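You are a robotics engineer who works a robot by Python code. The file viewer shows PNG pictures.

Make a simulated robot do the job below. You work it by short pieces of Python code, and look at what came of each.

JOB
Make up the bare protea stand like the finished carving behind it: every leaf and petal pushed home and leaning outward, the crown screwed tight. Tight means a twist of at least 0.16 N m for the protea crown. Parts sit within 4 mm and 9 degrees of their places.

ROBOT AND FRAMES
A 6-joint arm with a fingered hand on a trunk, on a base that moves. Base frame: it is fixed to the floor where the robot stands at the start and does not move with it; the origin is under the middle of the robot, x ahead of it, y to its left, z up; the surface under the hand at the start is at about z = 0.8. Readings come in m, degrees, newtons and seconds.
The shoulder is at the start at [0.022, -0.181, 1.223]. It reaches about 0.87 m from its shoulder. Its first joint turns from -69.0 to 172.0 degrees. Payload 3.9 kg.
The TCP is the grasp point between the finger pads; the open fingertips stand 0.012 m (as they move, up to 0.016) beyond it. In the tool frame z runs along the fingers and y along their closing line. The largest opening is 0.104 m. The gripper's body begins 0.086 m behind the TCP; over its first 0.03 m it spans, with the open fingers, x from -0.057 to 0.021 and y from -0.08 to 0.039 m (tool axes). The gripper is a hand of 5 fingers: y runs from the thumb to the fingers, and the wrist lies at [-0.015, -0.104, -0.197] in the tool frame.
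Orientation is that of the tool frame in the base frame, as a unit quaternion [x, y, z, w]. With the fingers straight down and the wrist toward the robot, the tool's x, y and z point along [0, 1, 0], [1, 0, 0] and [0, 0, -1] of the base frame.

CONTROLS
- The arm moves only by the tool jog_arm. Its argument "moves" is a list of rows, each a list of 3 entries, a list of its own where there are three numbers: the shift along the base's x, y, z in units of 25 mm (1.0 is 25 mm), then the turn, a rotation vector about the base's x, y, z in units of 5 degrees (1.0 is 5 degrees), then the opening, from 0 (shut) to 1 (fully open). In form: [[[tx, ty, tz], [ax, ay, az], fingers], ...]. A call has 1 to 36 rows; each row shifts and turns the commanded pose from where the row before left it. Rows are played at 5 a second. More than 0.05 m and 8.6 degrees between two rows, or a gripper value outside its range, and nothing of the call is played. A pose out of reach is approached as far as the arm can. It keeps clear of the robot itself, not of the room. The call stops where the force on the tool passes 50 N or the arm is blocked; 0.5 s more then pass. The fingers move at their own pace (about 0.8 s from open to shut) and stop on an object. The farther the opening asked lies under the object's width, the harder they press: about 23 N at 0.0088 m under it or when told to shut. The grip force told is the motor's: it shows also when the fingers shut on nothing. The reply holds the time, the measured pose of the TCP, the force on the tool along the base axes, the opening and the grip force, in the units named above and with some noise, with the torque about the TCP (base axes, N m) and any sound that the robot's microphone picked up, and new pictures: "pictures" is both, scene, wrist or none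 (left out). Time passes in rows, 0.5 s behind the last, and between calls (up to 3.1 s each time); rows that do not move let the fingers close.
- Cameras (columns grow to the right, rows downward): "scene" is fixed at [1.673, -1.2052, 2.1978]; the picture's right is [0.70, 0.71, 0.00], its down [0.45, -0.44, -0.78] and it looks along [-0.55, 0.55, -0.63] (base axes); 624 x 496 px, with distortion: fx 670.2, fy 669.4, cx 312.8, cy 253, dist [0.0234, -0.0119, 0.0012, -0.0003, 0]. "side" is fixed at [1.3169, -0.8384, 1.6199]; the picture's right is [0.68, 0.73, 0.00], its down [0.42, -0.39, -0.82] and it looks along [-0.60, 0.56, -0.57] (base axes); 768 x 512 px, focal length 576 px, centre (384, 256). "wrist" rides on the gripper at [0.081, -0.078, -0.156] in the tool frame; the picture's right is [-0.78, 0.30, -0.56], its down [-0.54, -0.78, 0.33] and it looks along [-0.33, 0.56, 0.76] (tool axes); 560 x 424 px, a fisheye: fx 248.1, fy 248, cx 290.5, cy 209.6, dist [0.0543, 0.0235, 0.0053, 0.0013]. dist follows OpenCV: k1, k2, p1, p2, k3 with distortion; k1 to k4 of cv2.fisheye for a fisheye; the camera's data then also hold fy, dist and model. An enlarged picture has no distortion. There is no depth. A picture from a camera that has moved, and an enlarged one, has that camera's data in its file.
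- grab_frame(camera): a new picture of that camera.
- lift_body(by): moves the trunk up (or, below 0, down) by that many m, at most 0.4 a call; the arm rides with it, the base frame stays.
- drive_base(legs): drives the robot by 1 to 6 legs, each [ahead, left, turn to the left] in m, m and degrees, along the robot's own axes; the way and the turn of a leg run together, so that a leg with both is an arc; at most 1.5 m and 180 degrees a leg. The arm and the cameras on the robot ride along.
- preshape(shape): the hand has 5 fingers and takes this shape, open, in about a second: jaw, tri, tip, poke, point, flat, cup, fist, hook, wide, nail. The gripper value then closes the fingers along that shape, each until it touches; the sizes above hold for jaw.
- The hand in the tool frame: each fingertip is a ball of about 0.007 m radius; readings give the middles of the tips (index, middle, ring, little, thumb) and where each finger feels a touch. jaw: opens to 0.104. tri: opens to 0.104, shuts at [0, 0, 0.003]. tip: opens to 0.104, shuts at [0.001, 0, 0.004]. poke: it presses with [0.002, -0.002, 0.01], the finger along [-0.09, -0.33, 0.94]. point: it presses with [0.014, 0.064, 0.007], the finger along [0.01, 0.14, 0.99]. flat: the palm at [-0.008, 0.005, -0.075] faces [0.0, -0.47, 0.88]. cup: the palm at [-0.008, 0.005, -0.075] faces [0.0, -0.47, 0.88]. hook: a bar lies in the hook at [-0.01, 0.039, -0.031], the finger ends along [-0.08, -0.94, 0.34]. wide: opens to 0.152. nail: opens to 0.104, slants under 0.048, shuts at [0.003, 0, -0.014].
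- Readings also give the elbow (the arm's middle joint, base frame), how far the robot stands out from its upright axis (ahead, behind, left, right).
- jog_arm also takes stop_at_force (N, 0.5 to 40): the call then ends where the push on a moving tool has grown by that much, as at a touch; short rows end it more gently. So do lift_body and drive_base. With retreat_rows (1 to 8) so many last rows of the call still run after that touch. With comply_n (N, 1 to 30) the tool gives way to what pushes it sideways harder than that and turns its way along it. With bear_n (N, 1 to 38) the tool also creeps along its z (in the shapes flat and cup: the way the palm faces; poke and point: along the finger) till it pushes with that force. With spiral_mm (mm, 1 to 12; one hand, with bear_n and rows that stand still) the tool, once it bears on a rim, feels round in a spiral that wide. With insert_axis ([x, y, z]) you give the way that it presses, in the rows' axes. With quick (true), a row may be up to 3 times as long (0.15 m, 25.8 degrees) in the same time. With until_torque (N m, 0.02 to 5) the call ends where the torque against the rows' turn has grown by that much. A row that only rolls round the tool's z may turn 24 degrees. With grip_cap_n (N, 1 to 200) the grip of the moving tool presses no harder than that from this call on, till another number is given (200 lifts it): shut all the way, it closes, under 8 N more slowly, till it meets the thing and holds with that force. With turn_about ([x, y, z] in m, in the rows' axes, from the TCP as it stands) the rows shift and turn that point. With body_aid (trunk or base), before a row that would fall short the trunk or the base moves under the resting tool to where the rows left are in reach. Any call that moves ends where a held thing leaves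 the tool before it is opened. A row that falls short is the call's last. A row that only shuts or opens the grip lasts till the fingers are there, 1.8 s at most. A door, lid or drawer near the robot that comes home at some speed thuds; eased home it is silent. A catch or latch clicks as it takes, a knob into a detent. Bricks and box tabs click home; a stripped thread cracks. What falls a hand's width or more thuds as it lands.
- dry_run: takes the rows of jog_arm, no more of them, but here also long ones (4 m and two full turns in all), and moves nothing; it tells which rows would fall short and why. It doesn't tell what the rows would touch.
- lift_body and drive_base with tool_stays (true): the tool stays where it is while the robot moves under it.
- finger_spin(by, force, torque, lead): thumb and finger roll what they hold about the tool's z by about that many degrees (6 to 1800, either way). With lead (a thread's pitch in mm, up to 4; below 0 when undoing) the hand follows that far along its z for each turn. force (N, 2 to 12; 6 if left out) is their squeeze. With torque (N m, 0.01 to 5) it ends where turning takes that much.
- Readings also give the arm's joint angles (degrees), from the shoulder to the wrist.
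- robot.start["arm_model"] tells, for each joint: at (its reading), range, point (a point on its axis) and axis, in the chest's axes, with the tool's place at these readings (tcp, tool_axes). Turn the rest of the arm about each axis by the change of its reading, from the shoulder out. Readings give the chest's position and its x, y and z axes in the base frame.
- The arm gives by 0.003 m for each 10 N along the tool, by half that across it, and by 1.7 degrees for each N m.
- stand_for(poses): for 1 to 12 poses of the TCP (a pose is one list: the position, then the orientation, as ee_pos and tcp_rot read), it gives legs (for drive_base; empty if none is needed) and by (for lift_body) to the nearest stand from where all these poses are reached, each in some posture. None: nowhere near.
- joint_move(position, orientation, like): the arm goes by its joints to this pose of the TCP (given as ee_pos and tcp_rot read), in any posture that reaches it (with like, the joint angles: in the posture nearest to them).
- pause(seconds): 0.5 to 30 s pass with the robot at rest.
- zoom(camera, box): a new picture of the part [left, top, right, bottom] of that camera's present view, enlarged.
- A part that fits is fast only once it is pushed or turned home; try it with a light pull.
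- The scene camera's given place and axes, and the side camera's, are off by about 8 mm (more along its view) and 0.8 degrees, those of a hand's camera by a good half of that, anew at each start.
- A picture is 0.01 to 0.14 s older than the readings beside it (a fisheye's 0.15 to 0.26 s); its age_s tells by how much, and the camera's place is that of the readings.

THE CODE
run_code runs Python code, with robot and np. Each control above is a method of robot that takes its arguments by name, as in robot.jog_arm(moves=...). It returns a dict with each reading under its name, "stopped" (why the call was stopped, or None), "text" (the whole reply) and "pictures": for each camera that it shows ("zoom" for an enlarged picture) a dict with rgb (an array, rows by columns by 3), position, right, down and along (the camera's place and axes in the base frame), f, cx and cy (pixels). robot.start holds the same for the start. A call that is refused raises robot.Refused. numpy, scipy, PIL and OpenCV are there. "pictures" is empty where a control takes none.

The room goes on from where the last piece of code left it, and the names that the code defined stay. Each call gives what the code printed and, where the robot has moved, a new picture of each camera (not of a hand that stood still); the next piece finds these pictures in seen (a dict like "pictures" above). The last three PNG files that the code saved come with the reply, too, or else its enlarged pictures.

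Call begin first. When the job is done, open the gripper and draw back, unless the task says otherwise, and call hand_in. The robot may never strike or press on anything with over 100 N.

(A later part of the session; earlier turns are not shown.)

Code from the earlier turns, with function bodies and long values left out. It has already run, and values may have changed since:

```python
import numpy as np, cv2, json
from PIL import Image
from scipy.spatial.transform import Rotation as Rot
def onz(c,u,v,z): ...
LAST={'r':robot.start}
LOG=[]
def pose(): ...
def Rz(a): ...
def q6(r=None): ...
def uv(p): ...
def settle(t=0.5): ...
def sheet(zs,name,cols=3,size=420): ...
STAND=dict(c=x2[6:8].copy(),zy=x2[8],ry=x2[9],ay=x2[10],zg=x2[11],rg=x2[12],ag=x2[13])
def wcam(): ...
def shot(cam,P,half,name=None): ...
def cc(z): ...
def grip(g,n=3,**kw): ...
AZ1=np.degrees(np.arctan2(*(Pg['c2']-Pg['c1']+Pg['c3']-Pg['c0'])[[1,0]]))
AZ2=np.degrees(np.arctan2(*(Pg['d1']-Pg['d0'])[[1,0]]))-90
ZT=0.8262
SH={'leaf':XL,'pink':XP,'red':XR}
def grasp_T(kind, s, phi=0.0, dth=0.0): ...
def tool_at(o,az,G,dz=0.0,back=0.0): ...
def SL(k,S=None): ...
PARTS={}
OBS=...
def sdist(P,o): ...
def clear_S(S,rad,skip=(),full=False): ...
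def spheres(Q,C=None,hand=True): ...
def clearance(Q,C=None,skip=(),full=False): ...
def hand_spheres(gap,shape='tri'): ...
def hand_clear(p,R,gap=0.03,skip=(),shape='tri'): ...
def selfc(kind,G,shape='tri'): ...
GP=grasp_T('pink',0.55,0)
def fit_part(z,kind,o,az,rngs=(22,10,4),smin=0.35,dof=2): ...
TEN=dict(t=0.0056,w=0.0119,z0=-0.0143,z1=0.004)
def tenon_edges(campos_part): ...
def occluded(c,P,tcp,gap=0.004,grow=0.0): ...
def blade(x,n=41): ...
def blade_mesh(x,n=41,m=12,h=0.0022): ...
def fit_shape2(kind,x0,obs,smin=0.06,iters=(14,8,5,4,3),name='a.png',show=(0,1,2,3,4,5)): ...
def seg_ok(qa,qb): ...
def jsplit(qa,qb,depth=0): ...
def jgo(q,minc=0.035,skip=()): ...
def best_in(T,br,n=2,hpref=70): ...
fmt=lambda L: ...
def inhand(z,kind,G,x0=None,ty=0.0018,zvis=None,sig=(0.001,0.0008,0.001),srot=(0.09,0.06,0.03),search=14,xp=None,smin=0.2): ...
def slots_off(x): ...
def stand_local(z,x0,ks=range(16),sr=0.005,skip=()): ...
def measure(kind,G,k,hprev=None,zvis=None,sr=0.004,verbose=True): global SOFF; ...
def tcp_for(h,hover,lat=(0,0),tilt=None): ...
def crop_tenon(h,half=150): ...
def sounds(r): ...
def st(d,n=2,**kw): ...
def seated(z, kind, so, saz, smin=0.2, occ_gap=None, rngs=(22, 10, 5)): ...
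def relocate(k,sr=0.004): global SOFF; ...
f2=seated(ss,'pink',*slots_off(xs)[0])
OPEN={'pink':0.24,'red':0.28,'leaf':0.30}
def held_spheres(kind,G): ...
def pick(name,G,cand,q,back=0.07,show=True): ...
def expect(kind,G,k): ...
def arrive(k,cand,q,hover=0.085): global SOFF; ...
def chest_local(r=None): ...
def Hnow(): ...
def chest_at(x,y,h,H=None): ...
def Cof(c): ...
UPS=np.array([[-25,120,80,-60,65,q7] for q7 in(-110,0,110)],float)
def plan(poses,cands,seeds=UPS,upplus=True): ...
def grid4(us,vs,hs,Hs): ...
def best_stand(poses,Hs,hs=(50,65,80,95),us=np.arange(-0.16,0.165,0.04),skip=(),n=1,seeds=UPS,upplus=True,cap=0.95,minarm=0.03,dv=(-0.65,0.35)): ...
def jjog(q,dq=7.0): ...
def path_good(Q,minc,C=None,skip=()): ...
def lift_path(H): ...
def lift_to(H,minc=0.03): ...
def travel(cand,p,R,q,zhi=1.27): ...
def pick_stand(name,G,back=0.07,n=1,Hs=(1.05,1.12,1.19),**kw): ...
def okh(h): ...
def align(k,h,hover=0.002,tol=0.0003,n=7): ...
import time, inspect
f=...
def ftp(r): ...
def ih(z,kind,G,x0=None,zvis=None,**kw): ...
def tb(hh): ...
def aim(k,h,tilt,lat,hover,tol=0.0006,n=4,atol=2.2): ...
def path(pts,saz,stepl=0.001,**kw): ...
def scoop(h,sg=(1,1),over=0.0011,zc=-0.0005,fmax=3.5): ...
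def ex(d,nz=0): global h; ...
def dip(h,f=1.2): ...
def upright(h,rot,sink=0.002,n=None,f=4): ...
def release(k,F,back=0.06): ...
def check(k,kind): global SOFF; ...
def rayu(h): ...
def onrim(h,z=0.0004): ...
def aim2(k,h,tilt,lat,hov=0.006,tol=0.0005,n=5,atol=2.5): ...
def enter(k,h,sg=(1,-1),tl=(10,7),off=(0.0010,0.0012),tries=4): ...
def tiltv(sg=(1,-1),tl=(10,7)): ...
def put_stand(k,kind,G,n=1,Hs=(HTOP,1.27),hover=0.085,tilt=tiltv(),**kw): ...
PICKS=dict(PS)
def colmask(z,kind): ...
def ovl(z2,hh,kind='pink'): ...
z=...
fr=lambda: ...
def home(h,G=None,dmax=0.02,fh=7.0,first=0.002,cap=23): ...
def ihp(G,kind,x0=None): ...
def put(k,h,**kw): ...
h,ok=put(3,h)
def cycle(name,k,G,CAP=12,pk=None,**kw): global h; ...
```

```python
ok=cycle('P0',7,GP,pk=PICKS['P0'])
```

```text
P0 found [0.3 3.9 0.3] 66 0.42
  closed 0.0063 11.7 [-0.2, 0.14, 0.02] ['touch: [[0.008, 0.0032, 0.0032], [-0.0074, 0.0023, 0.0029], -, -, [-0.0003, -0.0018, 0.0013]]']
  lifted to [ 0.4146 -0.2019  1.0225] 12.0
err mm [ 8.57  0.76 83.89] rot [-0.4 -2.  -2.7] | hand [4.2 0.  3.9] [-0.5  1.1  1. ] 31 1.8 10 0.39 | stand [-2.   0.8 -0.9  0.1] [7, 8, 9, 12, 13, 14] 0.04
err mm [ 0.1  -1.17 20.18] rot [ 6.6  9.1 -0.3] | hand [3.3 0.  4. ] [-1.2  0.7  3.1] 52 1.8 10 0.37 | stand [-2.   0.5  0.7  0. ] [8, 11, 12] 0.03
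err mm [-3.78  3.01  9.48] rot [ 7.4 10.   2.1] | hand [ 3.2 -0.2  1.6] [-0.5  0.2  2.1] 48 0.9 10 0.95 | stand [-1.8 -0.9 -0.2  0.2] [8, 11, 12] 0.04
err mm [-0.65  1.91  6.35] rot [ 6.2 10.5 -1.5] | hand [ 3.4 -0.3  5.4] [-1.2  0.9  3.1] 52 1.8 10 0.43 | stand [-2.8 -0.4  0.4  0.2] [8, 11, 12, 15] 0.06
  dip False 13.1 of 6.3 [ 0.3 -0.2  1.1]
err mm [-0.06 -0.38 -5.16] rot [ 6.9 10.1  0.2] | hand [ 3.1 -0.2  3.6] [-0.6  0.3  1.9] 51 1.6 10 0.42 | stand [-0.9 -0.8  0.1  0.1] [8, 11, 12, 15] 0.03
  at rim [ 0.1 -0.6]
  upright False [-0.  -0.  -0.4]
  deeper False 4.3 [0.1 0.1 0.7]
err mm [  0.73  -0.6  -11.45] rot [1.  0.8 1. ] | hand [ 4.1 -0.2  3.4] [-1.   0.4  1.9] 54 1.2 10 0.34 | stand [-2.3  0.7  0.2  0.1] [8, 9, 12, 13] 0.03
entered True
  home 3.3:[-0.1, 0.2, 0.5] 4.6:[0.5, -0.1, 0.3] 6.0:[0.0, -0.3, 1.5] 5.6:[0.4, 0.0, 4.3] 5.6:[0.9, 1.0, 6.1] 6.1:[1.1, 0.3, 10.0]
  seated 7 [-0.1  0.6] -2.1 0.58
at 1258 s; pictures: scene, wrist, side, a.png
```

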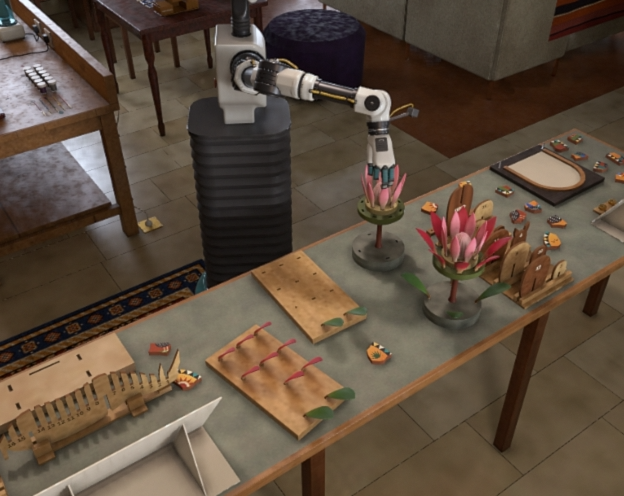

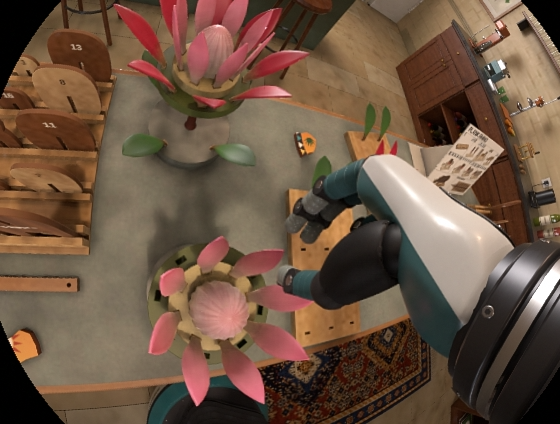

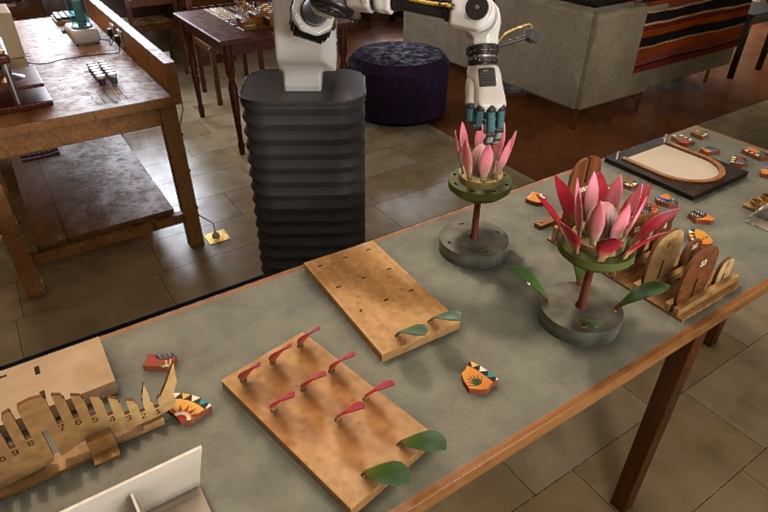

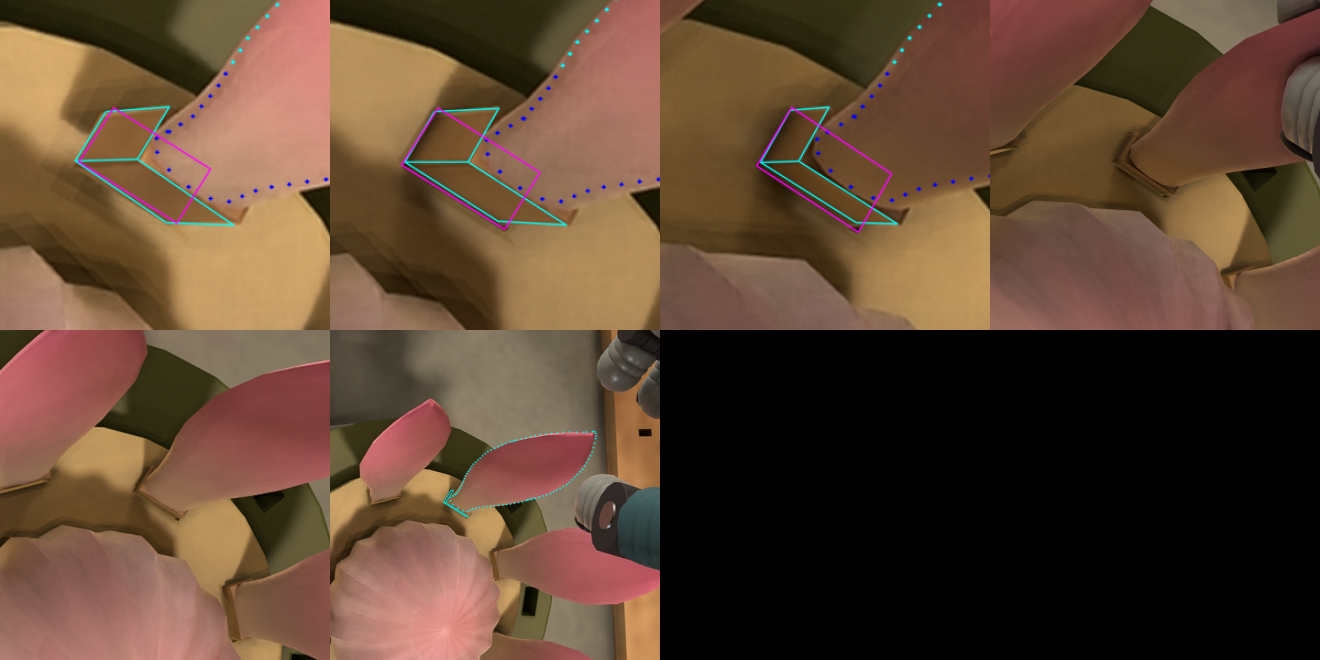

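```python
print(SH['leaf']); C_,th_,w_=blade(SH['leaf'],11); print(np.c_[C_[:,[0,2]]*1000,np.degrees(th_),w_*1000].round(1))
for n in ['L0','L1','L2','L3']: print(n,PARTS[n][1].round(3),round(PARTS[n][2],1))
phis=list(range(-90,91,15))
print('phi      ',phis)
for s_ in (0.42,0.5,0.6):
    print('s',s_,'self',[round(selfc('leaf',grasp_T('leaf',s_,ph))*1000) for ph in phis])
    for k in range(16,20):
        print('  slot',k,[ (lambda c:'%d%s'%(c[0][0]*1000,c[0][1][:3]))(hand_clear(*tool_at(*SL(k),grasp_T('leaf',s_,ph)),gap=0.028)) for ph in phis])
    for n in ['L0','L1','L2','L3']:
        print('  ',n,'  ',[ (lambda c:'%d%s'%(c[0][0]*1000,c[0][1][:3]))(hand_clear(*tool_at(PARTS[n][1],PARTS[n][2],grasp_T('leaf',s_,ph)),gap=0.028,skip=[n])) for ph in phis])
```

```text
[ 0.1184 30.1933 44.0598  5.6516  0.0045  0.0045  0.006   0.0127  0.0185  0.0234  0.0244  0.0213  0.0145  0.0016]
[[ 0.   3.  30.2  4.5]
 [ 6.3 13.  34.6  5.2]
 [13.4 22.5 39.   9.6]
 [21.2 31.4 43.4 14.9]
 [29.7 39.7 47.8 19.2]
 [38.8 47.3 52.2 22.7]
 [48.4 54.2 56.6 24. ]
 [58.5 60.3 61.  23.5]
 [69.1 65.6 65.4 21.3]
 [80.1 70.1 69.8 15.1]
 [91.3 73.8 74.3  1.6]]
L0 [ 0.712 -0.15   0.826] -10.8
L1 [ 0.697 -0.229  0.826] -10.8
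L2 [ 0.892 -0.41   0.826] 2.4
L3 [ 0.895 -0.49   0.826] 2.4
phi       [-90, -75, -60, -45, -30, -15, 0, 15, 30, 45, 60, 75, 90]
s 0.42 self [11, 4, -5, -6, -5, -4, -4, 5, 12, 12, 13, 15, 17]
  slot 16 ['-33hin', '-33rac', '2hin', '-4rac', '-26M10', '-41M10', '3M11', '-6M10', '23sba', '22sba', '20sba', '10sba', '-4sba']
  slot 17 ['19sba', '19sba', '20sba', '22sba', '23sba', '26sba', '24hin', '16hin', '18rac', '5M9', '-5M10', '-10mbo', '-4sba']
  slot 18 ['19sba', '19sba', '20sba', '22sba', '23sba', '26sba', '28sba', '26sba', '23sba', '22sba', '20sba', '10sba', '-4sba']
  slot 19 ['2M18', '11M18', '20sba', '22sba', '23sba', '26sba', '28sba', '26sba', '23sba', '22sba', '20sba', '10sba', '-4sba']
   L0    ['0M18', '4M18', '9t1', '13t1', '14t1', '15t1', '8L1', '-3L1', '-12L1', '-16L1', '-17L1', '-17L1', '-19t1']
   L1    ['-18L0', '-17L0', '-14L0', '-10L0', '8L0', '12t1', '13t1', '11t1', '9t1', '7t1', '2t1', '-18R2', '-29R2']
   L2    ['-4L1', '4t2', '7t2', '11t2', '14t2', '15t2', '8L3', '-3L3', '-12L3', '-16L3', '-17L3', '-25din', '-29din']
   L3    ['-18L2', '-17L2', '-14L2', '-10L2', '8L2', '16t2', '17t2', '16t2', '10din', '-25din', '-54din', '-87din', '-109din']
s 0.5 self [12, 5, -1, -4, -5, -3, 0, 6, 13, 12, 13, 14, 15]
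  slot 16 ['-36hin', '-28rac', '1rac', '-11M9', '-40M10', '-45M10', '-16M11', '-17M10', '10M11', '30sba', '28sba', '18sba', '1sba']
  slot 17 ['27sba', '28sba', '28sba', '30sba', '32sba', '28hin', '13hin', '1hin', '8rac', '2M9', '-5M9', '-15mbo', '1sba']
  slot 18 ['27sba', '28sba', '28sba', '30sba', '32sba', '34sba', '36sba', '34sba', '32sba', '30sba', '28sba', '18sba', '1sba']
  slot 19 ['11M18', '14M18', '28sba', '30sba', '32sba', '34sba', '36sba', '34sba', '32sba', '30sba', '28sba', '18sba', '1sba']
   L0    ['-4M18', '9M18', '0M11', '6M12', '20M12', '22t1', '12L1', '-1L1', '-10L1', '-13L1', '-16L1', '-17L1', '-17L1']
   L1    ['-18L0', '-16L0', '-14L0', '-5L0', '15t1', '18t1', '19t1', '16t1', '14t1', '11t1', '1R5', '-7R2', '-28R2']
   L2    ['-10L1', '11t2', '14t2', '18t2', '20t2', '21t2', '12L3', '-2L3', '-10L3', '-13L3', '-17L3', '-24din', '-29din']
   L3    ['-18L2', '-16L2', '-14L2', '-5L2', '16L2', '22t2', '24t2', '22t2', '13din', '-21din', '-48din', '-79din', '-109din']
s 0.6 self [14, 10, 5, 1, -4, 1, 6, 11, 14, 13, 13, 14, 15]
  slot 16 ['-38rac', '-18rac', '-10rac', '-33M9', '-47M10', '-38M10', '-41M11', '-19M10', '-11M11', '20M11', '39sba', '27sba', '11sba']
  slot 17 ['38sba', '38sba', '39sba', '40sba', '39rac', '21hin', '3hin', '-14hin', '-6rac', '2M9', '-8M9', '-18mbo', '-5mbo']
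  slot 18 ['38sba', '38sba', '39sba', '40sba', '42sba', '44sba', '46sba', '44sba', '42sba', '40sba', '39sba', '27sba', '11sba']
  slot 19 ['24M18', '21M18', '34t1', '36t1', '39t1', '42t1', '44t1', '44sba', '42sba', '40sba', '39sba', '27sba', '11sba']
   L0    ['-5M18', '4mbo', '-8M11', '-5M12', '14M12', '25toy', '18L1', '2L1', '-8L1', '-8L1', '-14L1', '-18L1', '-18L1']
   L1    ['-17L0', '-19L0', '-11L0', '2L0', '23t1', '26t1', '26t1', '24t1', '21t1', '14R5', '0R5', '3R5', '-26R2']
   L2    ['-2L1', '20t2', '23t2', '26t2', '28t2', '29t2', '17L3', '2L3', '-8L3', '-7L3', '-14L3', '-24din', '-28din']
   L3    ['-17L2', '-18L2', '-11L2', '2L2', '24L2', '31t2', '33t2', '31t2', '14din', '-18din', '-43din', '-70din', '-99din']
at 1258 s; pictures: none, as the robot has not moved
```

```python
print(UPS, [ (j['range']) for j in robot.start['arm_model']['joints']] if 'joints' in robot.start['arm_model'] else robot.start['arm_model'])
for n in ['L0','L1','L2','L3','R0','R7']: print(n,np.round(uv(PARTS[n][1]),3))
print(uv(STAND['c']))
```

```text
[[ -25.  120.   80.  -60.   65. -110.]
 [ -25.  120.   80.  -60.   65.    0.]
 [ -25.  120.   80.  -60.   65.  110.]] {'at': [52.59, 98.06, 0.0, 87.84, 98.42, -103.15, -1.65], 'range': [[-66.0, 170.0], [-23.0, 147.0], [0.0, 0.0], [2.0, 144.0], [-164.0, 164.0], [-115.0, 115.0], [-172.0, 172.0]], 'point': [[0.029, -0.1258, -0.0045], [0.0291, -0.1955, -0.0053], [0.018, -0.2939, 0.0019], [0.0101, -0.5238, 0.0426], [0.0639, -0.5578, 0.1217], [0.1856, -0.629, 0.2841], [0.2211, -0.6277, 0.2422]], 'axis': [[0.0006, -0.9999, -0.0116], [-0.6002, 0.0089, -0.7998], [0.0, 0.0, 0.0], [-0.7921, 0.1327, 0.5958], [0.5955, -0.0463, 0.802], [-0.0166, -0.9988, -0.0453], [0.6465, 0.0239, -0.7625]], 'slides': [False, False, False, False, False, False, False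], 'tcp': [0.3011, -0.6083, 0.0937], 'tool_axes': [[-0.0054, 0.9996, 0.0267], [0.9983, 0.0039, 0.0574], [0.0573, 0.027, -0.998]]}
L0 [ 0.727 -0.028]
L1 [ 0.726 -0.109]
L2 [ 0.948 -0.253]
L3 [ 0.964 -0.332]
R0 [ 0.677 -0.418]
R7 [ 0.835 -0.25 ]
[0.5474 0.2395]
at 1258 s; pictures: none, as the robot has not moved
```

```python
SEEDS=np.array([[q1,q2,80,q5,q6_,q7] for q1,q2 in((-25,120),(30,70)) for q5,q6_ in((-60,65),(60,65),(100,-70),(-100,-70)) for q7 in(-90,90)],float)
def anystand(poses,Hs,skip=(),upplus=True,hs=(20,35,50,65,80,95,110),us=(-0.04,0.04,0.08,0.12,0.15),n=1,minarm=0.025):
    v0=uv(poses[0][0])[1]; o=plan(poses,grid4(us,np.round(v0/0.05)*0.05+np.arange(-0.8,0.75,0.075),hs,Hs),UPS if upplus else SEEDS,upplus); out=[]
    for s,c,q in o[:150]:
        S,rad=spheres(q,Cof(c)); a=clear_S(S[:,-7:],rad[-7:],skip)
        if a[0]>minarm: out.append((s,c,q,a))
        if len(out)>=n: break
    return out
def fmt(o): return '-' if not o else '%.2f %s %s %.3f %s'%(o[0][0],np.round(o[0][1],2).tolist(),np.round(o[0][2]).astype(int).tolist(),*o[0][3])
t0=time.time()
for n in ['L0','L1','L2','L3']:
    for ph in (-75,-45,-15,15,30,45,60,75):
        G=grasp_T('leaf',0.5,ph); _,o,az=PARTS[n]
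        print(n,ph,fmt(anystand([tool_at(o,az,G),tool_at(o,az,G,back=0.04),tool_at(o,az,G,dz=0.05)],(0.91,0.98,1.05,1.12,1.2),skip=[n,'dino'])))
print(time.time()-t0)
```

```text
L0 -75 -
L0 -45 0.59 [0.04, 0.2, 35.0, 0.98] [-20, 124, 41, -74, 94, 154] 0.035 M12
L0 -15 0.42 [0.12, 0.28, 20.0, 0.98] [-20, 126, 42, -52, 97, 163] 0.079 bowl
L0 15 0.78 [0.12, -0.1, 35.0, 0.98] [-12, 127, 66, -28, 82, -147] 0.110 R7
L0 30 1.00 [0.12, -0.1, 35.0, 0.91] [19, 115, 74, -38, 86, -129] 0.068 R2
L0 45 1.00 [0.08, -0.18, 35.0, 0.91] [9, 120, 75, -23, 68, -125] 0.036 R5
L0 60 -
L0 75 -
L1 -75 0.89 [0.08, 0.38, 20.0, 1.05] [-29, 121, 58, -101, 66, 149] 0.045 P2
L1 -45 0.88 [0.12, 0.3, 20.0, 0.98] [-8, 121, 55, -84, 89, 151] 0.084 bowl
L1 -15 0.25 [0.12, 0.22, 35.0, 1.05] [3, 99, 37, -90, 103, 161] 0.122 bowl
L1 15 0.69 [0.12, -0.08, 35.0, 0.98] [4, 111, 64, -48, 93, -148] 0.087 R7
L1 30 0.87 [0.08, -0.15, 35.0, 0.91] [11, 117, 62, -34, 90, -138] 0.067 R5
L1 45 1.00 [0.12, -0.08, 20.0, 0.91] [12, 118, 79, -25, 75, -134] 0.031 R4
L1 60 -
L1 75 -
L2 -75 0.59 [0.12, -0.0, 35.0, 0.91] [-16, 129, 34, -85, 72, 124] 0.086 t1
L2 -45 -
L2 -15 -
L2 15 -
L2 30 -
L2 45 -
L2 60 -
L2 75 -
L3 -75 0.26 [0.12, -0.12, 50.0, 0.91] [-4, 115, 25, -101, 76, 119] 0.062 R2
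L3 -45 -
L3 -15 -
L3 15 -
L3 30 -
L3 45 -
L3 60 -
L3 75 -
26.113354921340942
at 1258 s; pictures: none, as the robot has not moved
```

```python
t0=time.time()
for k,phs in ((16,(35,45,55,65)),(17,(-80,-60,-45,-30,-15,30)),(18,(-80,-45,-15,30,45)),(19,(-80,-60,-45,-15,15,30,45))):
    for ph in phs:
        G=grasp_T('leaf',0.5,ph); o,az=SL(k)
        print(k,ph,fmt(anystand([tool_at(o,az,G),tool_at(o,az,G,back=0.05),tool_at(o,az,G,dz=0.045)],(0.91,0.98,1.05,1.12,1.2),us=(-0.16,-0.1,-0.04,0.04,0.08,0.12))),hand_clear(*tool_at(o,az,G,dz=0.04),gap=0.005)[0],hand_clear(*tool_at(o,az,G,back=0.05),gap=0.028)[0])
print(time.time()-t0)
```

```text
16 35 1.00 [0.04, 0.08, 35.0, 0.98] [7, 116, 90, -39, 60, -107] 0.097 M11 (0.0145, 'M11') (0.0017, 'M11')
16 45 1.00 [-0.04, 0.08, 35.0, 0.91] [17, 118, 79, -32, 65, -108] 0.111 t1 (0.0299, 'M11') (0.0306, 'M18')
16 55 1.00 [-0.04, 0.22, 20.0, 1.05] [-27, 124, 81, 2, 43, -144] 0.122 t1 (0.0386, 'bowl') (0.0476, 'M18')
16 65 0.96 [-0.1, 0.22, 20.0, 0.91] [6, 120, 77, -10, 53, -123] 0.099 t1 (0.0371, 'bowl') (0.0434, 't1')
17 -80 0.89 [-0.04, -0.22, 95.0, 0.98] [-2, 119, 71, -113, 76, 142] 0.058 P3 (0.0346, 'bowl') (0.043, 'table')
17 -60 0.86 [-0.16, -0.0, 80.0, 1.12] [-33, 118, 64, -99, 59, 148] 0.056 P4 (0.0379, 'bowl') (0.0601, 'sbase')
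17 -45 1.00 [-0.16, 0.6, 20.0, 0.98] [11, 119, 88, -89, 61, 106] 0.042 P5 (0.0398, 'bowl') (0.0627, 'stick')
17 -30 1.00 [-0.16, 0.68, 20.0, 1.05] [-15, 121, 68, -74, 58, 100] 0.032 P5 (0.0408, 'bowl') (0.0584, 'hind')
17 -15 0.99 [-0.1, 0.68, 20.0, 0.98] [10, 118, 72, -79, 84, 107] 0.034 P5 (0.0288, 'hind') (0.024, 'hind')
17 30 0.49 [0.04, 0.82, 20.0, 1.12] [-42, 109, 36, -54, 95, 102] 0.032 P7 (0.0224, 'hind') (-0.0171, 'rack2')
18 -80 0.81 [-0.16, -0.48, 80.0, 0.91] [-10, 124, 58, 9, 35, -21] 0.082 t1 (0.0346, 'bowl') (0.043, 'table')
18 -45 1.00 [0.04, -0.4, 95.0, 0.91] [31, 119, 89, -82, 66, 87] 0.044 P3 (0.0398, 'bowl') (0.07, 'sbase')
18 -15 1.00 [-0.04, -0.32, 95.0, 0.98] [9, 118, 74, -77, 79, 94] 0.029 P3 (0.0415, 'bowl') (0.0787, 'bowl')
18 30 0.95 [-0.16, -0.02, 80.0, 1.12] [-28, 114, 67, -69, 87, 104] 0.032 P4 (0.0408, 'bowl') (0.0778, 'sbase')
18 45 0.88 [-0.16, 0.65, 20.0, 1.12] [-25, 116, 81, -92, 79, 77] 0.046 P5 (0.0398, 'bowl') (0.07, 'sbase')
19 -80 0.91 [0.12, -0.05, 50.0, 1.12] [-44, 126, 89, -12, 83, -104] 0.047 M18 (0.0315, 'M11') (-0.0125, 'M18')
19 -60 1.00 [0.12, -0.12, 50.0, 0.98] [4, 119, 104, -22, 79, -62] 0.084 M18 (0.0379, 'bowl') (0.0406, 't1')
19 -45 1.00 [0.08, 0.18, 20.0, 1.05] [-8, 118, 103, -37, 81, -77] 0.138 L0 (0.0398, 'bowl') (0.0521, 't1')
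19 -15 1.00 [-0.04, 0.18, 20.0, 1.12] [-27, 124, 94, -35, 53, -69] 0.143 P1 (0.0415, 'bowl') (0.0639, 't1')
19 15 1.00 [0.08, -0.5, 95.0, 1.05] [-11, 121, 76, -72, 63, 32] 0.059 P2 (0.0415, 'bowl') (0.067, 't1')
19 30 1.00 [-0.1, -0.35, 80.0, 1.12] [-33, 125, 72, -75, 51, 34] 0.057 P2 (0.0408, 'bowl') (0.0635, 't1')
19 45 1.00 [-0.04, -0.42, 95.0, 1.12] [-35, 122, 67, -84, 65, 56] 0.051 P2 (0.0398, 'bowl') (0.0607, 't1')
62.03563618659973
at 1258 s; pictures: none, as the robot has not moved
```

```python
def simview(kind,G,size=360):
    c0=wcam(); p,R=pose(); Ri=G[1].inv(); o_=p+R.apply(-Ri.apply(G[0])); R_=R*Ri
    cam=c0['position']; ctr=o_+R_.apply(G[0]*0.55); al=(ctr-cam)/np.linalg.norm(ctr-cam); rt=c0['right']-al*(c0['right']@al); rt/=np.linalg.norm(rt); dn=np.cross(al,rt)
    f=size/0.62; pj=lambda P:np.c_[((P-cam)@rt)/((P-cam)@al),((P-cam)@dn)/((P-cam)@al)]*f+size/2
    im=np.full((size,size,3),90,np.uint8); T_=np.array([[a*TEN['t']/2,b*TEN['w']/2,z] for a in(-1,1) for b in(-1,1) for z in(TEN['z0'],TEN['z1'])])
    cv2.fillConvexPoly(im,cv2.convexHull(pj(o_+R_.apply(T_)).astype(np.int32)),(220,160,80))
    for a,b,kk in tenon_edges(R_.inv().apply(cam-o_)):
        q=pj(o_+R_.apply([a,b])).astype(int); cv2.line(im,tuple(q[0]),tuple(q[1]),(0,0,0),1)
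    M=blade_mesh(SH[kind]); px=pj(o_+R_.apply(M.reshape(-1,3))).reshape(*M.shape[:2],2)
    for i in range(len(px)-1): cv2.fillConvexPoly(im,cv2.convexHull(px[i:i+2].reshape(-1,2).astype(np.int32)),(60,160,60) if kind=='leaf' else (190,30,50))
    H=hand_spheres(0.005)
    for s_ in H:
        P=p+R.apply(s_[:3]); d=(P-cam)@al
        if d>0.06 and s_[1]<0: u,v=pj(P[None])[0]; cv2.circle(im,(int(u),int(v)),int(s_[3]/d*f),(200,200,200),1)
    return im
ims=[]
for kind,s_,ph in [('leaf',.5,-75),('leaf',.5,-45),('leaf',.5,-30),('leaf',.5,45),('leaf',.5,55),('leaf',.5,65),('leaf',.42,50),('leaf',.42,60),('red',.55,0),('red',.55,-15),('red',.45,0),('red',.5,-25)]:
    im=simview(kind,grasp_T(kind,s_,ph)); cv2.putText(im,'%s %.2f %d'%(kind,s_,ph),(5,18),0,0.6,(255,255,255),1); ims.append(im)
sheet(ims,'a.png',4,360)
```

```text
at 1258 s; pictures: a.png
```

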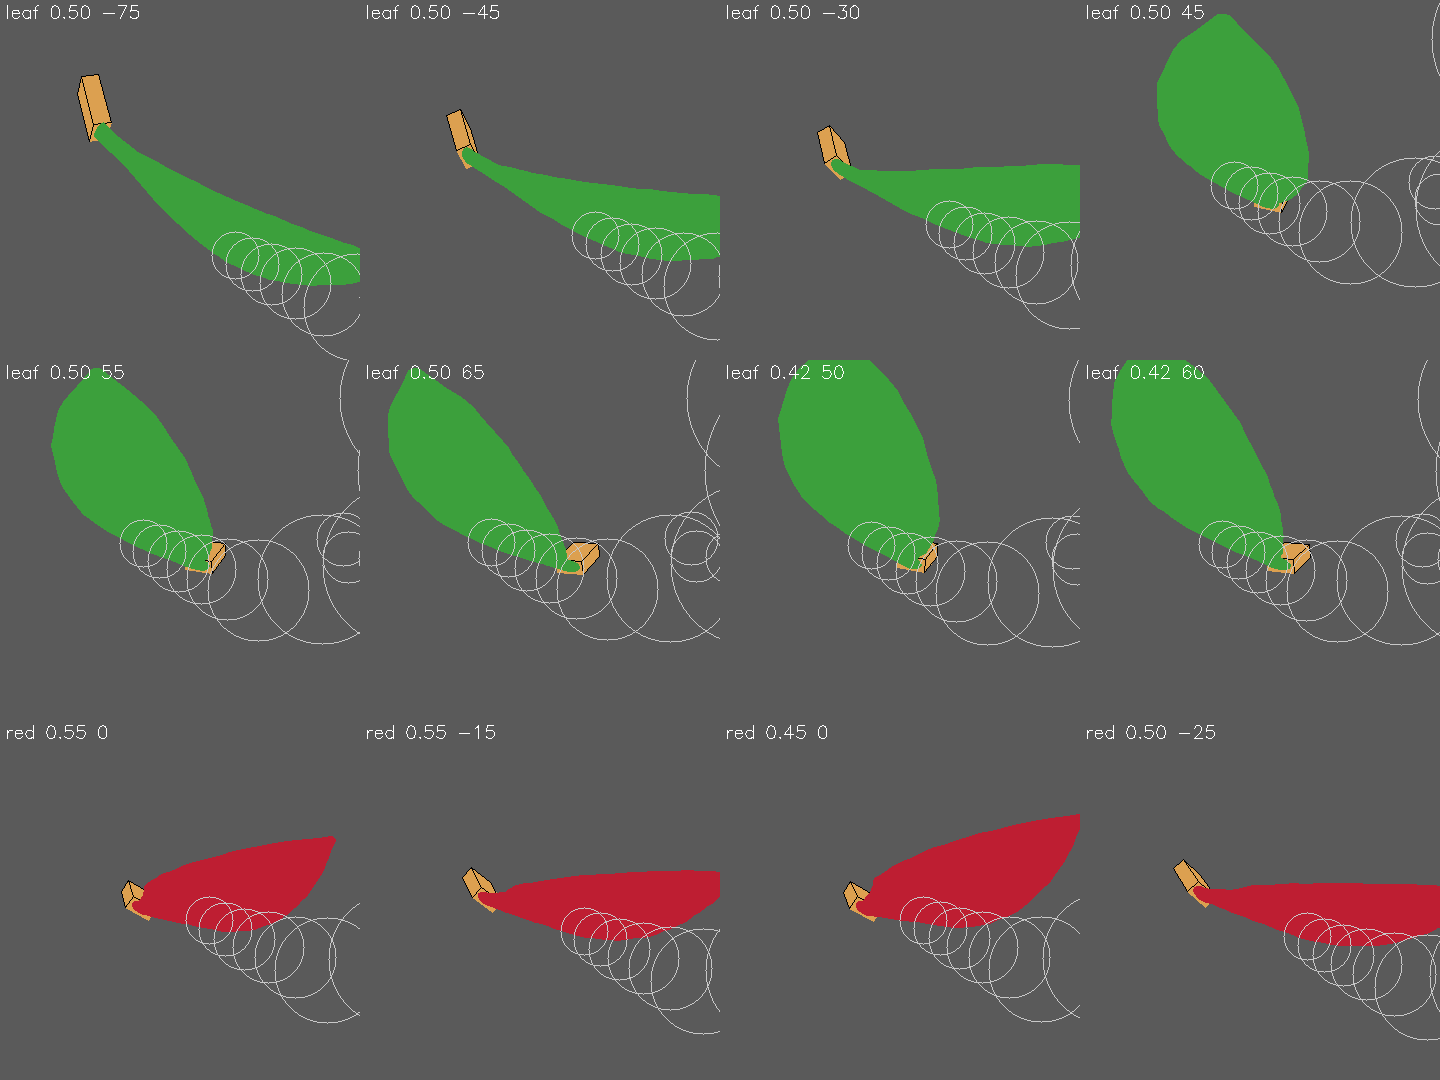

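```python
z1=shot('side',np.array([0.56,-0.16,0.826]),0.17); z2=shot('side',np.array([0.75,-0.45,0.826]),0.17)
def gridim(z,st=50):
    im=np.asarray(z['rgb']).copy()
    for u in range(0,im.shape[1],st): cv2.line(im,(u,0),(u,5),(255,255,0),1); cv2.putText(im,str(u),(u,16),0,0.35,(255,255,0),1)
    for v in range(0,im.shape[0],st): cv2.line(im,(0,v),(5,v),(255,255,0),1); cv2.putText(im,str(v),(6,v+4),0,0.35,(255,255,0),1)
    return im
Image.fromarray(gridim(z1)).save('a.png'); Image.fromarray(gridim(z2)).save('b.png')
```

```text
at 1258 s; pictures: a.png, b.png
```

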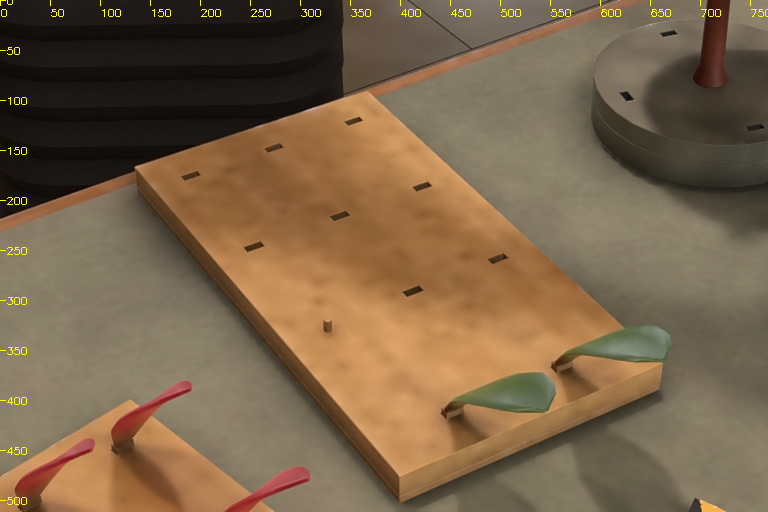

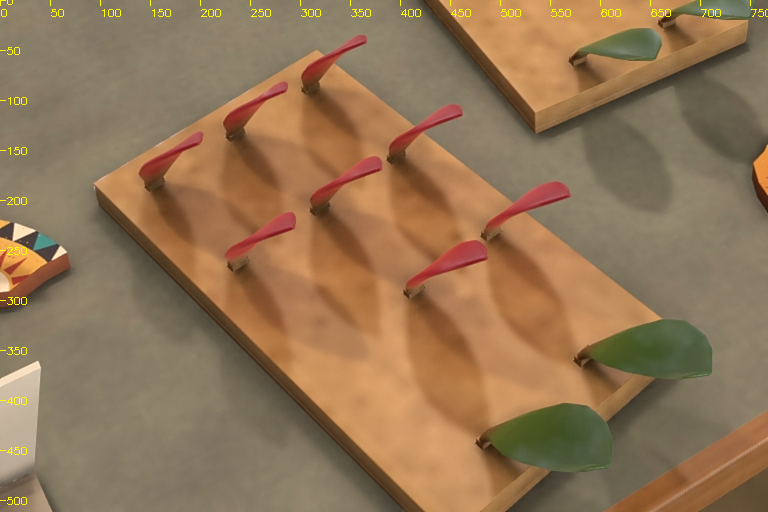

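```python
c1=np.array([onz(cc(z1),u,v,ZT)[:2] for u,v in((135,167),(369,91),(662,362),(400,477))]); c2=np.array([onz(cc(z2),u,v,ZT)[:2] for u,v in((94,186),(318,50))])
print(c1.round(3),c2.round(3)); a1=Rz(AZ1).inv().apply(np.c_[c1,np.zeros(4)])[:,:2]; print(a1.round(3), Rz(AZ1).inv().apply(PARTS['L0'][1]).round(3),Rz(AZ1).inv().apply(PARTS['L1'][1]).round(3))
a2=Rz(AZ2).inv().apply(np.c_[c2,np.zeros(2)])[:,:2]; print(a2.round(3),Rz(AZ2).inv().apply(PARTS['L2'][1]).round(3),Rz(AZ2).inv().apply(PARTS['L3'][1]).round(3))
Lx=a1[2:,0].mean()-a1[:2,0].mean()
OBS['t1']=('ob',[a1[:2,0].mean()-0.002,a1[[0,3],1].mean()-0.002],[a1[2:,0].mean()+0.002,a1[[1,2],1].mean()+0.002],0.8265,AZ1)
OBS['t2']=('ob',[a2[:,0].mean()-0.002,a2[0,1]-0.002],[a2[:,0].mean()+Lx+0.003,a2[1,1]+0.002],0.8265,AZ2)
if '_sdist0' not in globals(): _sdist0=sdist
def sdist(P,o):
    if o[0]=='ob': return _sdist0(P@Rz(o[4]).as_matrix(),('b',)+o[1:4])
    return _sdist0(P,o)
import copy
def world(reds_in,gone=(),placed=()):
    P={k:list(v) for k,v in PARTS0.items()}
    if reds_in:
        for j in range(8): P['R%d'%j][1:]=SL(8+j)
    for n in gone: P[n][1]=None
    for n,k in placed: P[n][1:]=SL(k)
    PARTS.clear(); PARTS.update(P)
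PARTS0={k:list(v) for k,v in PARTS.items()}
hc=lambda *a,**k:(lambda c:'%d%s'%(c[0][0]*1000,c[0][1]))(hand_clear(*a,**k))
for reds in (0,1):
    world(reds); print('reds in',reds)
    for k,s_,ph in ((16,.42,60),(16,.45,55),(16,.38,62),(17,.5,-30),(17,.5,-45),(17,.5,-75),(18,.5,-30),(18,.5,-75),(19,.5,-30),(19,.5,-70)):
        G=grasp_T('leaf',s_,ph); o,az=SL(k)
        print(' ',k,s_,ph,hc(*tool_at(o,az,G),gap=0.028),hc(*tool_at(o,az,G,dz=0.04),gap=0.005),hc(*tool_at(o,az,G,back=0.05),gap=0.028),fmt(anystand([tool_at(o,az,G),tool_at(o,az,G,back=0.05),tool_at(o,az,G,dz=0.045)],(0.91,0.98,1.05,1.12),us=(-0.16,-0.08,0,0.06,0.12))))
world(0)
```

```text
[[ 0.367 -0.222]
 [ 0.404 -0.035]
 [ 0.754 -0.103]
 [ 0.719 -0.291]] [[ 0.572 -0.557]
 [ 0.563 -0.366]]
[[ 0.402 -0.15 ]
 [ 0.403  0.041]
 [ 0.76   0.039]
 [ 0.761 -0.151]] [ 0.728 -0.015  0.826] [ 0.728 -0.095  0.826]
[[ 0.549 -0.58 ]
 [ 0.547 -0.389]] [ 0.874 -0.446  0.826] [ 0.874 -0.526  0.826]
reds in 0
  16 0.42 60 20sbase 32bowl 52sbase 0.95 [-0.08, 0.22, 20.0, 0.91] [11, 118, 81, -20, 53, -121] 0.107 t1
  16 0.45 55 24sbase 34bowl 51M18 0.94 [-0.08, 0.22, 20.0, 0.91] [6, 123, 76, -14, 59, -126] 0.120 t1
  16 0.38 62 16sbase 30bowl 46sbase 0.90 [-0.08, -0.0, 35.0, 0.91] [11, 122, 89, -28, 35, -99] 0.109 t1
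  17 0.5 -30 32sbase 40bowl 58hind 1.00 [-0.16, 0.68, 20.0, 1.05] [-15, 121, 68, -74, 58, 100] 0.032 P5
  17 0.5 -45 30sbase 39bowl 62stick 1.00 [-0.16, 0.6, 20.0, 0.98] [11, 119, 88, -89, 61, 106] 0.042 P5
  17 0.5 -75 28sbase 35bowl 47table 0.87 [-0.08, -0.22, 95.0, 0.98] [-8, 119, 58, -106, 72, 136] 0.063 P4
  18 0.5 -30 32sbase 40bowl 77sbase 1.00 [-0.16, -0.25, 80.0, 0.91] [30, 117, 78, -76, 75, 70] 0.039 P3
  18 0.5 -75 28sbase 35bowl 47table 0.84 [0.0, -0.4, 80.0, 0.91] [19, 121, 94, -60, 27, 49] 0.053 bowl
  19 0.5 -30 32sbase 40bowl 62t1 1.00 [-0.08, -0.12, 50.0, 1.05] [-19, 122, 76, -24, 71, -63] 0.138 bowl
  19 0.5 -70 17M18 36bowl 7M18 1.00 [0.12, 0.1, 35.0, 1.12] [-34, 118, 97, -29, 81, -96] 0.079 M18
reds in 1
  16 0.42 60 20sbase 32bowl 52sbase 0.95 [-0.08, 0.22, 20.0, 0.91] [11, 118, 81, -20, 53, -121] 0.107 t1
  16 0.45 55 24sbase 22R6 51M18 0.94 [-0.08, 0.22, 20.0, 0.91] [6, 123, 76, -14, 59, -126] 0.109 R6
  16 0.38 62 16sbase 28R6 46sbase 0.90 [-0.08, -0.0, 35.0, 0.91] [11, 122, 89, -28, 35, -99] 0.109 t1
  17 0.5 -30 31R2 33R1 58hind -
  17 0.5 -45 22R2 17R2 59R2 -
  17 0.5 -75 28sbase 35bowl 47table 0.37 [0.0, 0.98, 50.0, 0.98] [130, 135, 31, -142, 94, -26] 0.067 table
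  18 0.5 -30 31R4 33R3 66R4 -
  18 0.5 -75 28sbase 35bowl 47table 0.84 [0.0, -0.4, 80.0, 0.91] [19, 121, 94, -60, 27, 49] 0.038 R5
  19 0.5 -30 31R6 33R5 62t1 1.00 [-0.08, -0.12, 50.0, 1.05] [-19, 122, 76, -24, 71, -63] 0.085 R6
  19 0.5 -70 17M18 33R6 7M18 1.00 [0.12, 0.1, 35.0, 1.12] [-34, 118, 97, -29, 81, -96] 0.079 M18
at 1258 s; pictures: none, as the robot has not moved
```

```python
def pickeval(n,s_,ph,back=0.05,Hs=(0.91,0.96,1.02,1.08)):
    G=grasp_T('leaf',s_,ph); _,o,az=PARTS[n]
    cl=min([hand_clear(*tool_at(o,az,G,back=b),gap=0.028,skip=[n])[0] for b in(0,0.015,0.03,back)]); cs=min([hand_clear(*tool_at(o,az,G,back=b),gap=0.028,skip=[x for x in list(PARTS)+list(OBS) if x!=n])[0][0] for b in(0,0.015,0.03,back)])
    up=min([hand_clear(*tool_at(o,az,G,back=back,dz=d),gap=0.028)[0] for d in(0.0,0.03,0.06,0.1,0.15)])
    o_=anystand([tool_at(o,az,G),tool_at(o,az,G,back=back),tool_at(o,az,G,dz=0.05)],Hs,skip=[n],hs=(10,20,35,50,65),us=(0.04,0.08,0.12,0.14,0.16))
    print(n,s_,ph,'hand',cl,'own',round(cs*1000),'above',up,fmt(o_)); return o_
world(0)
for ph in(-25,-35,-45): pickeval('L0',.5,ph)
for ph in(-30,-38): pickeval('L1',.5,ph)
pickeval('L1',.6,-40)
world(0,['L0'])
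for ph in(-65,-75,-85): pickeval('L2',.5,ph)
world(0,['L1'])
for ph in(-65,-75,-85): pickeval('L2',.5,ph)
world(0,['L1','L2'])
for ph in(-75,-85): pickeval('L3',.5,ph)
for ph in(55,62): pickeval('L0',.42,ph)
world(0)
```

```text
L0 0.5 -25 hand (0.0023, 'M12') own -7 above (-0.0121, 'M12') 0.48 [0.12, 0.28, 20.0, 0.96] [-12, 128, 49, -61, 97, 162] 0.076 bowl
L0 0.5 -35 hand (-0.0335, 'M12') own -6 above (-0.0335, 'M12') 0.49 [0.08, 0.28, 35.0, 1.02] [-12, 111, 42, -83, 95, 156] 0.059 M12
L0 0.5 -45 hand (-0.0432, 'M12') own -6 above (-0.0432, 'M12') 0.65 [0.08, 0.28, 35.0, 1.02] [-6, 110, 52, -94, 95, 158] 0.033 M12
L1 0.5 -30 hand (0.0165, 'L0') own -6 above (0.0043, 'L1') 0.60 [0.12, 0.22, 20.0, 0.96] [-10, 126, 50, -67, 96, 158] 0.129 bowl
L1 0.5 -38 hand (0.0042, 'L0') own -6 above (0.0074, 'L1') 0.79 [0.12, 0.3, 20.0, 0.96] [-5, 121, 48, -80, 93, 148] 0.079 bowl
L1 0.6 -40 hand (0.01, 'L0') own -3 above (0.0121, 'L1') 0.56 [0.12, 0.3, 20.0, 0.96] [-14, 125, 40, -74, 94, 141] 0.059 bowl
L2 0.5 -65 hand (0.0197, 't2') own 0 above (0.0146, 'L2') -
L2 0.5 -75 hand (0.0181, 't2') own 4 above (0.0158, 'L2') 0.57 [0.12, -0.0, 35.0, 0.91] [-16, 129, 34, -85, 72, 124] 0.086 t1
L2 0.5 -85 hand (-0.0002, 'L1') own 8 above (0.017, 'L2') 0.71 [0.12, 0.08, 35.0, 0.91] [1, 118, 47, -110, 67, 123] 0.083 L1
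L2 0.5 -65 hand (0.0197, 't2') own 0 above (0.0146, 'L2') -
L2 0.5 -75 hand (0.0181, 't2') own 4 above (0.0158, 'L2') 0.57 [0.12, -0.0, 35.0, 0.91] [-16, 129, 34, -85, 72, 124] 0.086 t1
L2 0.5 -85 hand (-0.0087, 'L0') own 8 above (-0.0087, 'L0') 0.71 [0.12, 0.08, 35.0, 0.91] [1, 118, 47, -110, 67, 123] 0.084 t1
L3 0.5 -75 hand (0.0181, 't2') own 4 above (0.0158, 'L3') 0.28 [0.12, -0.12, 50.0, 0.96] [-24, 115, 22, -89, 71, 122] 0.082 R2
L3 0.5 -85 hand (0.0159, 't2') own 8 above (0.017, 'L3') 0.71 [0.12, -0.05, 35.0, 0.91] [-11, 125, 41, -98, 65, 124] 0.075 R7
L0 0.42 55 hand (0.0129, 't1') own 8 above (0.0097, 'L0') -
L0 0.42 62 hand (0.0078, 't1') own 9 above (0.0109, 'L0') -
at 1258 s; pictures: none, as the robot has not moved
```

```python
world(1,['L2','L3'])
for s_,ph in((.62,-10),(.65,-15),(.68,-20)): pickeval('L0',s_,ph)
for s_,ph in((.62,-10),(.68,-25),(.68,-35),(.72,-35)): pickeval('L1',s_,ph)
for s_,ph in((.42,55),(.42,62)): pickeval('L1',s_,ph)
world(1,['L2','L3','L1'])
for s_,ph in((.42,55),(.42,62),(.38,60)): pickeval('L0',s_,ph)
world(0)
for s_,ph in((.5,-78),(.45,-80)): pickeval('L2',s_,ph)
ims=[]
for kind,s_,ph in [('leaf',.62,-10),('leaf',.68,-25),('leaf',.38,60),('leaf',.5,-80)]:
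    im=simview(kind,grasp_T(kind,s_,ph)); cv2.putText(im,'%s %.2f %d'%(kind,s_,ph),(5,18),0,0.6,(255,255,255),1); ims.append(im)
sheet(ims,'a.png',4,360)
```

```text
L0 0.62 -10 hand (0.0249, 'M12') own 2 above (0.0046, 'L0') -
L0 0.65 -15 hand (0.0159, 'M12') own 5 above (0.0014, 'M12') -
L0 0.68 -20 hand (0.0083, 'M12') own 4 above (-0.0098, 'M12') -
L1 0.62 -10 hand (0.0299, 'toy') own 2 above (0.0046, 'L1') -
L1 0.68 -25 hand (0.0277, 'toy') own 3 above (0.0126, 'L1') 0.10 [0.12, 0.08, 35.0, 1.02] [-25, 121, 42, -59, 102, 166] 0.130 R5
L1 0.68 -35 hand (0.0253, 'L0') own 2 above (0.015, 'M12') 0.39 [0.12, 0.15, 35.0, 1.02] [-16, 115, 45, -76, 101, 158] 0.082 R5
L1 0.72 -35 hand (0.0264, 'toy') own 7 above (0.0123, 'M12') 0.36 [0.12, 0.15, 35.0, 1.02] [-21, 117, 41, -72, 102, 154] 0.072 R5
L1 0.42 55 hand (0.0133, 't1') own 8 above (0.0097, 'L1') 1.00 [0.12, -0.0, 10.0, 0.91] [9, 119, 84, -17, 66, -140] 0.098 t2
L1 0.42 62 hand (0.0082, 't1') own 9 above (0.0109, 'L1') 1.00 [0.08, -0.0, 10.0, 0.91] [3, 121, 79, -6, 63, -144] 0.080 t2
L0 0.42 55 hand (0.0129, 't1') own 8 above (0.0097, 'L0') 1.00 [0.08, -0.02, 20.0, 0.96] [-5, 120, 82, -12, 55, -141] 0.098 t2
L0 0.42 62 hand (0.0078, 't1') own 9 above (0.0109, 'L0') 1.00 [0.12, 0.05, 10.0, 0.91] [11, 117, 91, -16, 57, -135] 0.081 t2
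L0 0.38 60 hand (0.0061, 't1') own 8 above (0.0094, 'L0') 1.00 [0.04, -0.02, 20.0, 0.91] [4, 120, 78, -11, 57, -138] 0.082 t2
L2 0.5 -78 hand (0.0111, 'L0') own 6 above (0.0111, 'L0') 0.60 [0.12, -0.0, 35.0, 0.91] [-13, 129, 39, -90, 71, 126] 0.089 t1
L2 0.45 -80 hand (-0.0033, 'L0') own 6 above (-0.0033, 'L0') 0.68 [0.12, 0.08, 35.0, 0.91] [-1, 119, 44, -105, 68, 125] 0.083 t1
at 1258 s; pictures: a.png
```

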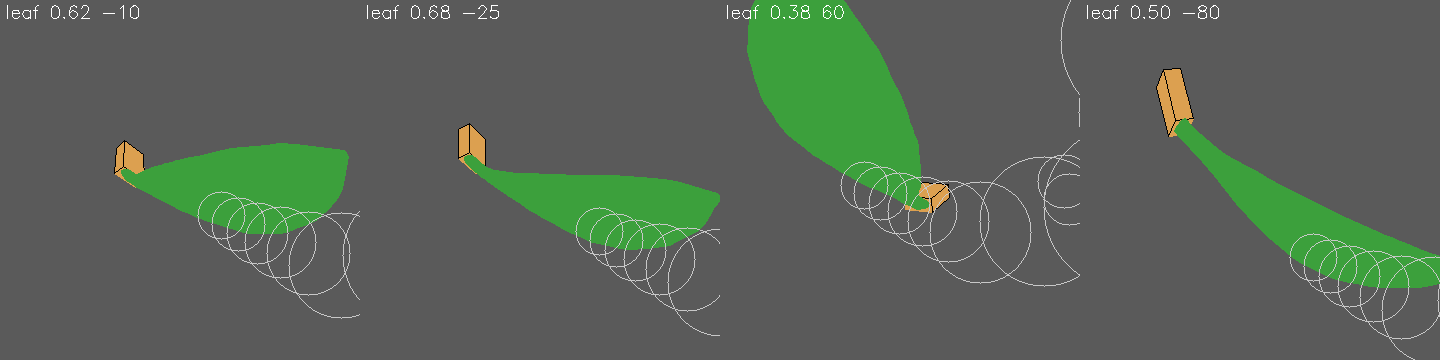

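```python
world(0)
GL=grasp_T('leaf',0.5,-76); _,o,az=PARTS['L2']
ps=[tool_at(o,az,GL),tool_at(o,az,GL,back=0.05),tool_at(o,az,GL,dz=0.06),tool_at(o,az,GL,back=0.05,dz=0.035)]
o_=anystand(ps,(0.91,0.94,0.97),skip=['L2'],hs=(20,28,35,42,50),us=(0.10,0.12,0.13),n=4)
for x in o_: print(fmt([x]))
s,c,q,a=o_[0]
grip(OPEN['leaf'],2); travel(c,*ps[3],q); settle()
mid=o+Rz(az).apply(blade(SH['leaf'],5)[0][1]); z=shot('wrist',mid,0.075); f=fit_part(z,'leaf',o,az,(30,12,4),smin=0.15); print((f['d']*[1e3,1e3,1]).round(1),f['n'],f['mad'])
z2=shot('side',mid+[0,0.02,0.02],0.11); f2=fit_part(z2,'leaf',o,az,(12,4),smin=0.15); print((f2['d']*[1e3,1e3,1]).round(1),f2['n'],f2['mad'])
sheet([f['im'],f2['im']],'a.png',2,700); print(clearance(q6(),full=True))
```

```text
0.61 [0.12, -0.08, 42.0, 0.91] [-12, 126, 38, -92, 77, 129] 0.087 t1
0.61 [0.12, -0.08, 42.0, 0.94] [-21, 127, 35, -88, 74, 131] 0.101 L1
0.57 [0.12, -0.08, 42.0, 0.97] [-32, 128, 32, -82, 71, 132] 0.106 L1
0.55 [0.12, -0.0, 42.0, 0.94] [-13, 119, 36, -97, 72, 126] 0.098 L1
Traceback (most recent call last):
  File "code147", line 8, in <module>
    grip(OPEN['leaf'],2); travel(c,*ps[3],q); settle()
                          ~~~~~~^^^^^^^^^^^^
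  File "code93", line 81, in travel
    for Hh in np.linspace(cand[3],HTOP,6): qt,ok=ik6(*tochest(ph+[0,0,Hh-cand[3]],R,Cof(cand[:3]+(Hh,))),qt); assert ok,'no posture with the trunk up'
                                                                                                                     ^^
AssertionError: no posture with the trunk up
at 1262 s; pictures: scene, wrist, side
```

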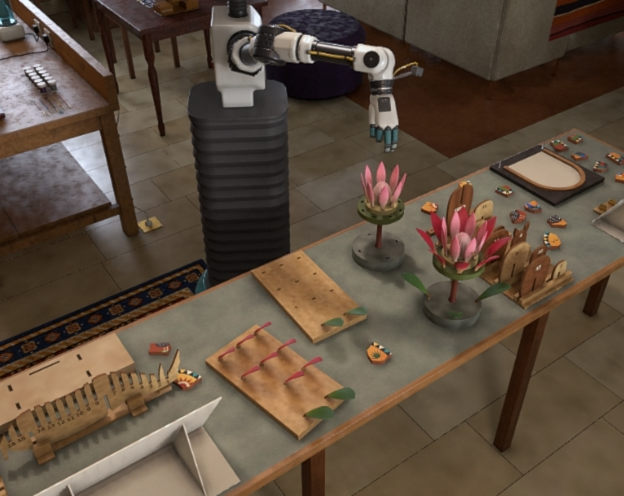

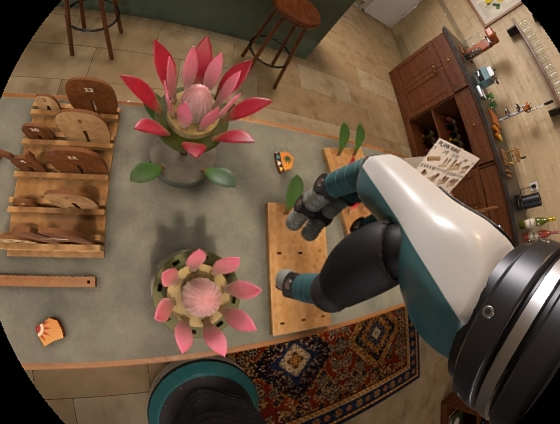

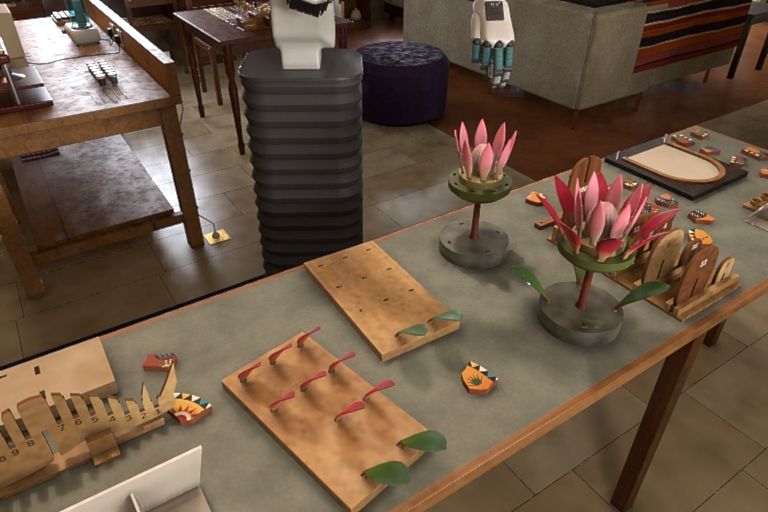

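```python
for H in (1.335,1.25,1.15,1.05,0.97,0.94,0.91): Cp,Cr=chest_at(0,0,0,H); print(H,Cp.round(3),Rot.from_matrix(Cr).as_rotvec(degrees=True).round(1))
print(min(l['chest position'][2] for l in LOG), LAST['r']['trunk travel left (down, up)'],Hnow())
```

```text
1.335 [-0.025  0.013  1.339] [-0.4  0.6 -0. ]
1.25 [-0.016  0.013  1.254] [-0.4  2.3 -0. ]
1.15 [0.006 0.013 1.153] [-0.4  7.1 -0. ]
1.05 [0.04  0.013 1.051] [-0.4 14.3  0. ]
0.97 [0.073 0.013 0.97 ] [-0.4 21.5  0.1]
0.94 [0.086 0.013 0.939] [-0.4 24.4  0.1]
0.91 [0.1   0.013 0.909] [-0.4 27.4  0.1]
1.0506 [-0.434, 0.023] 1.3345
at 1262 s; pictures: none, as the robot has not moved
```

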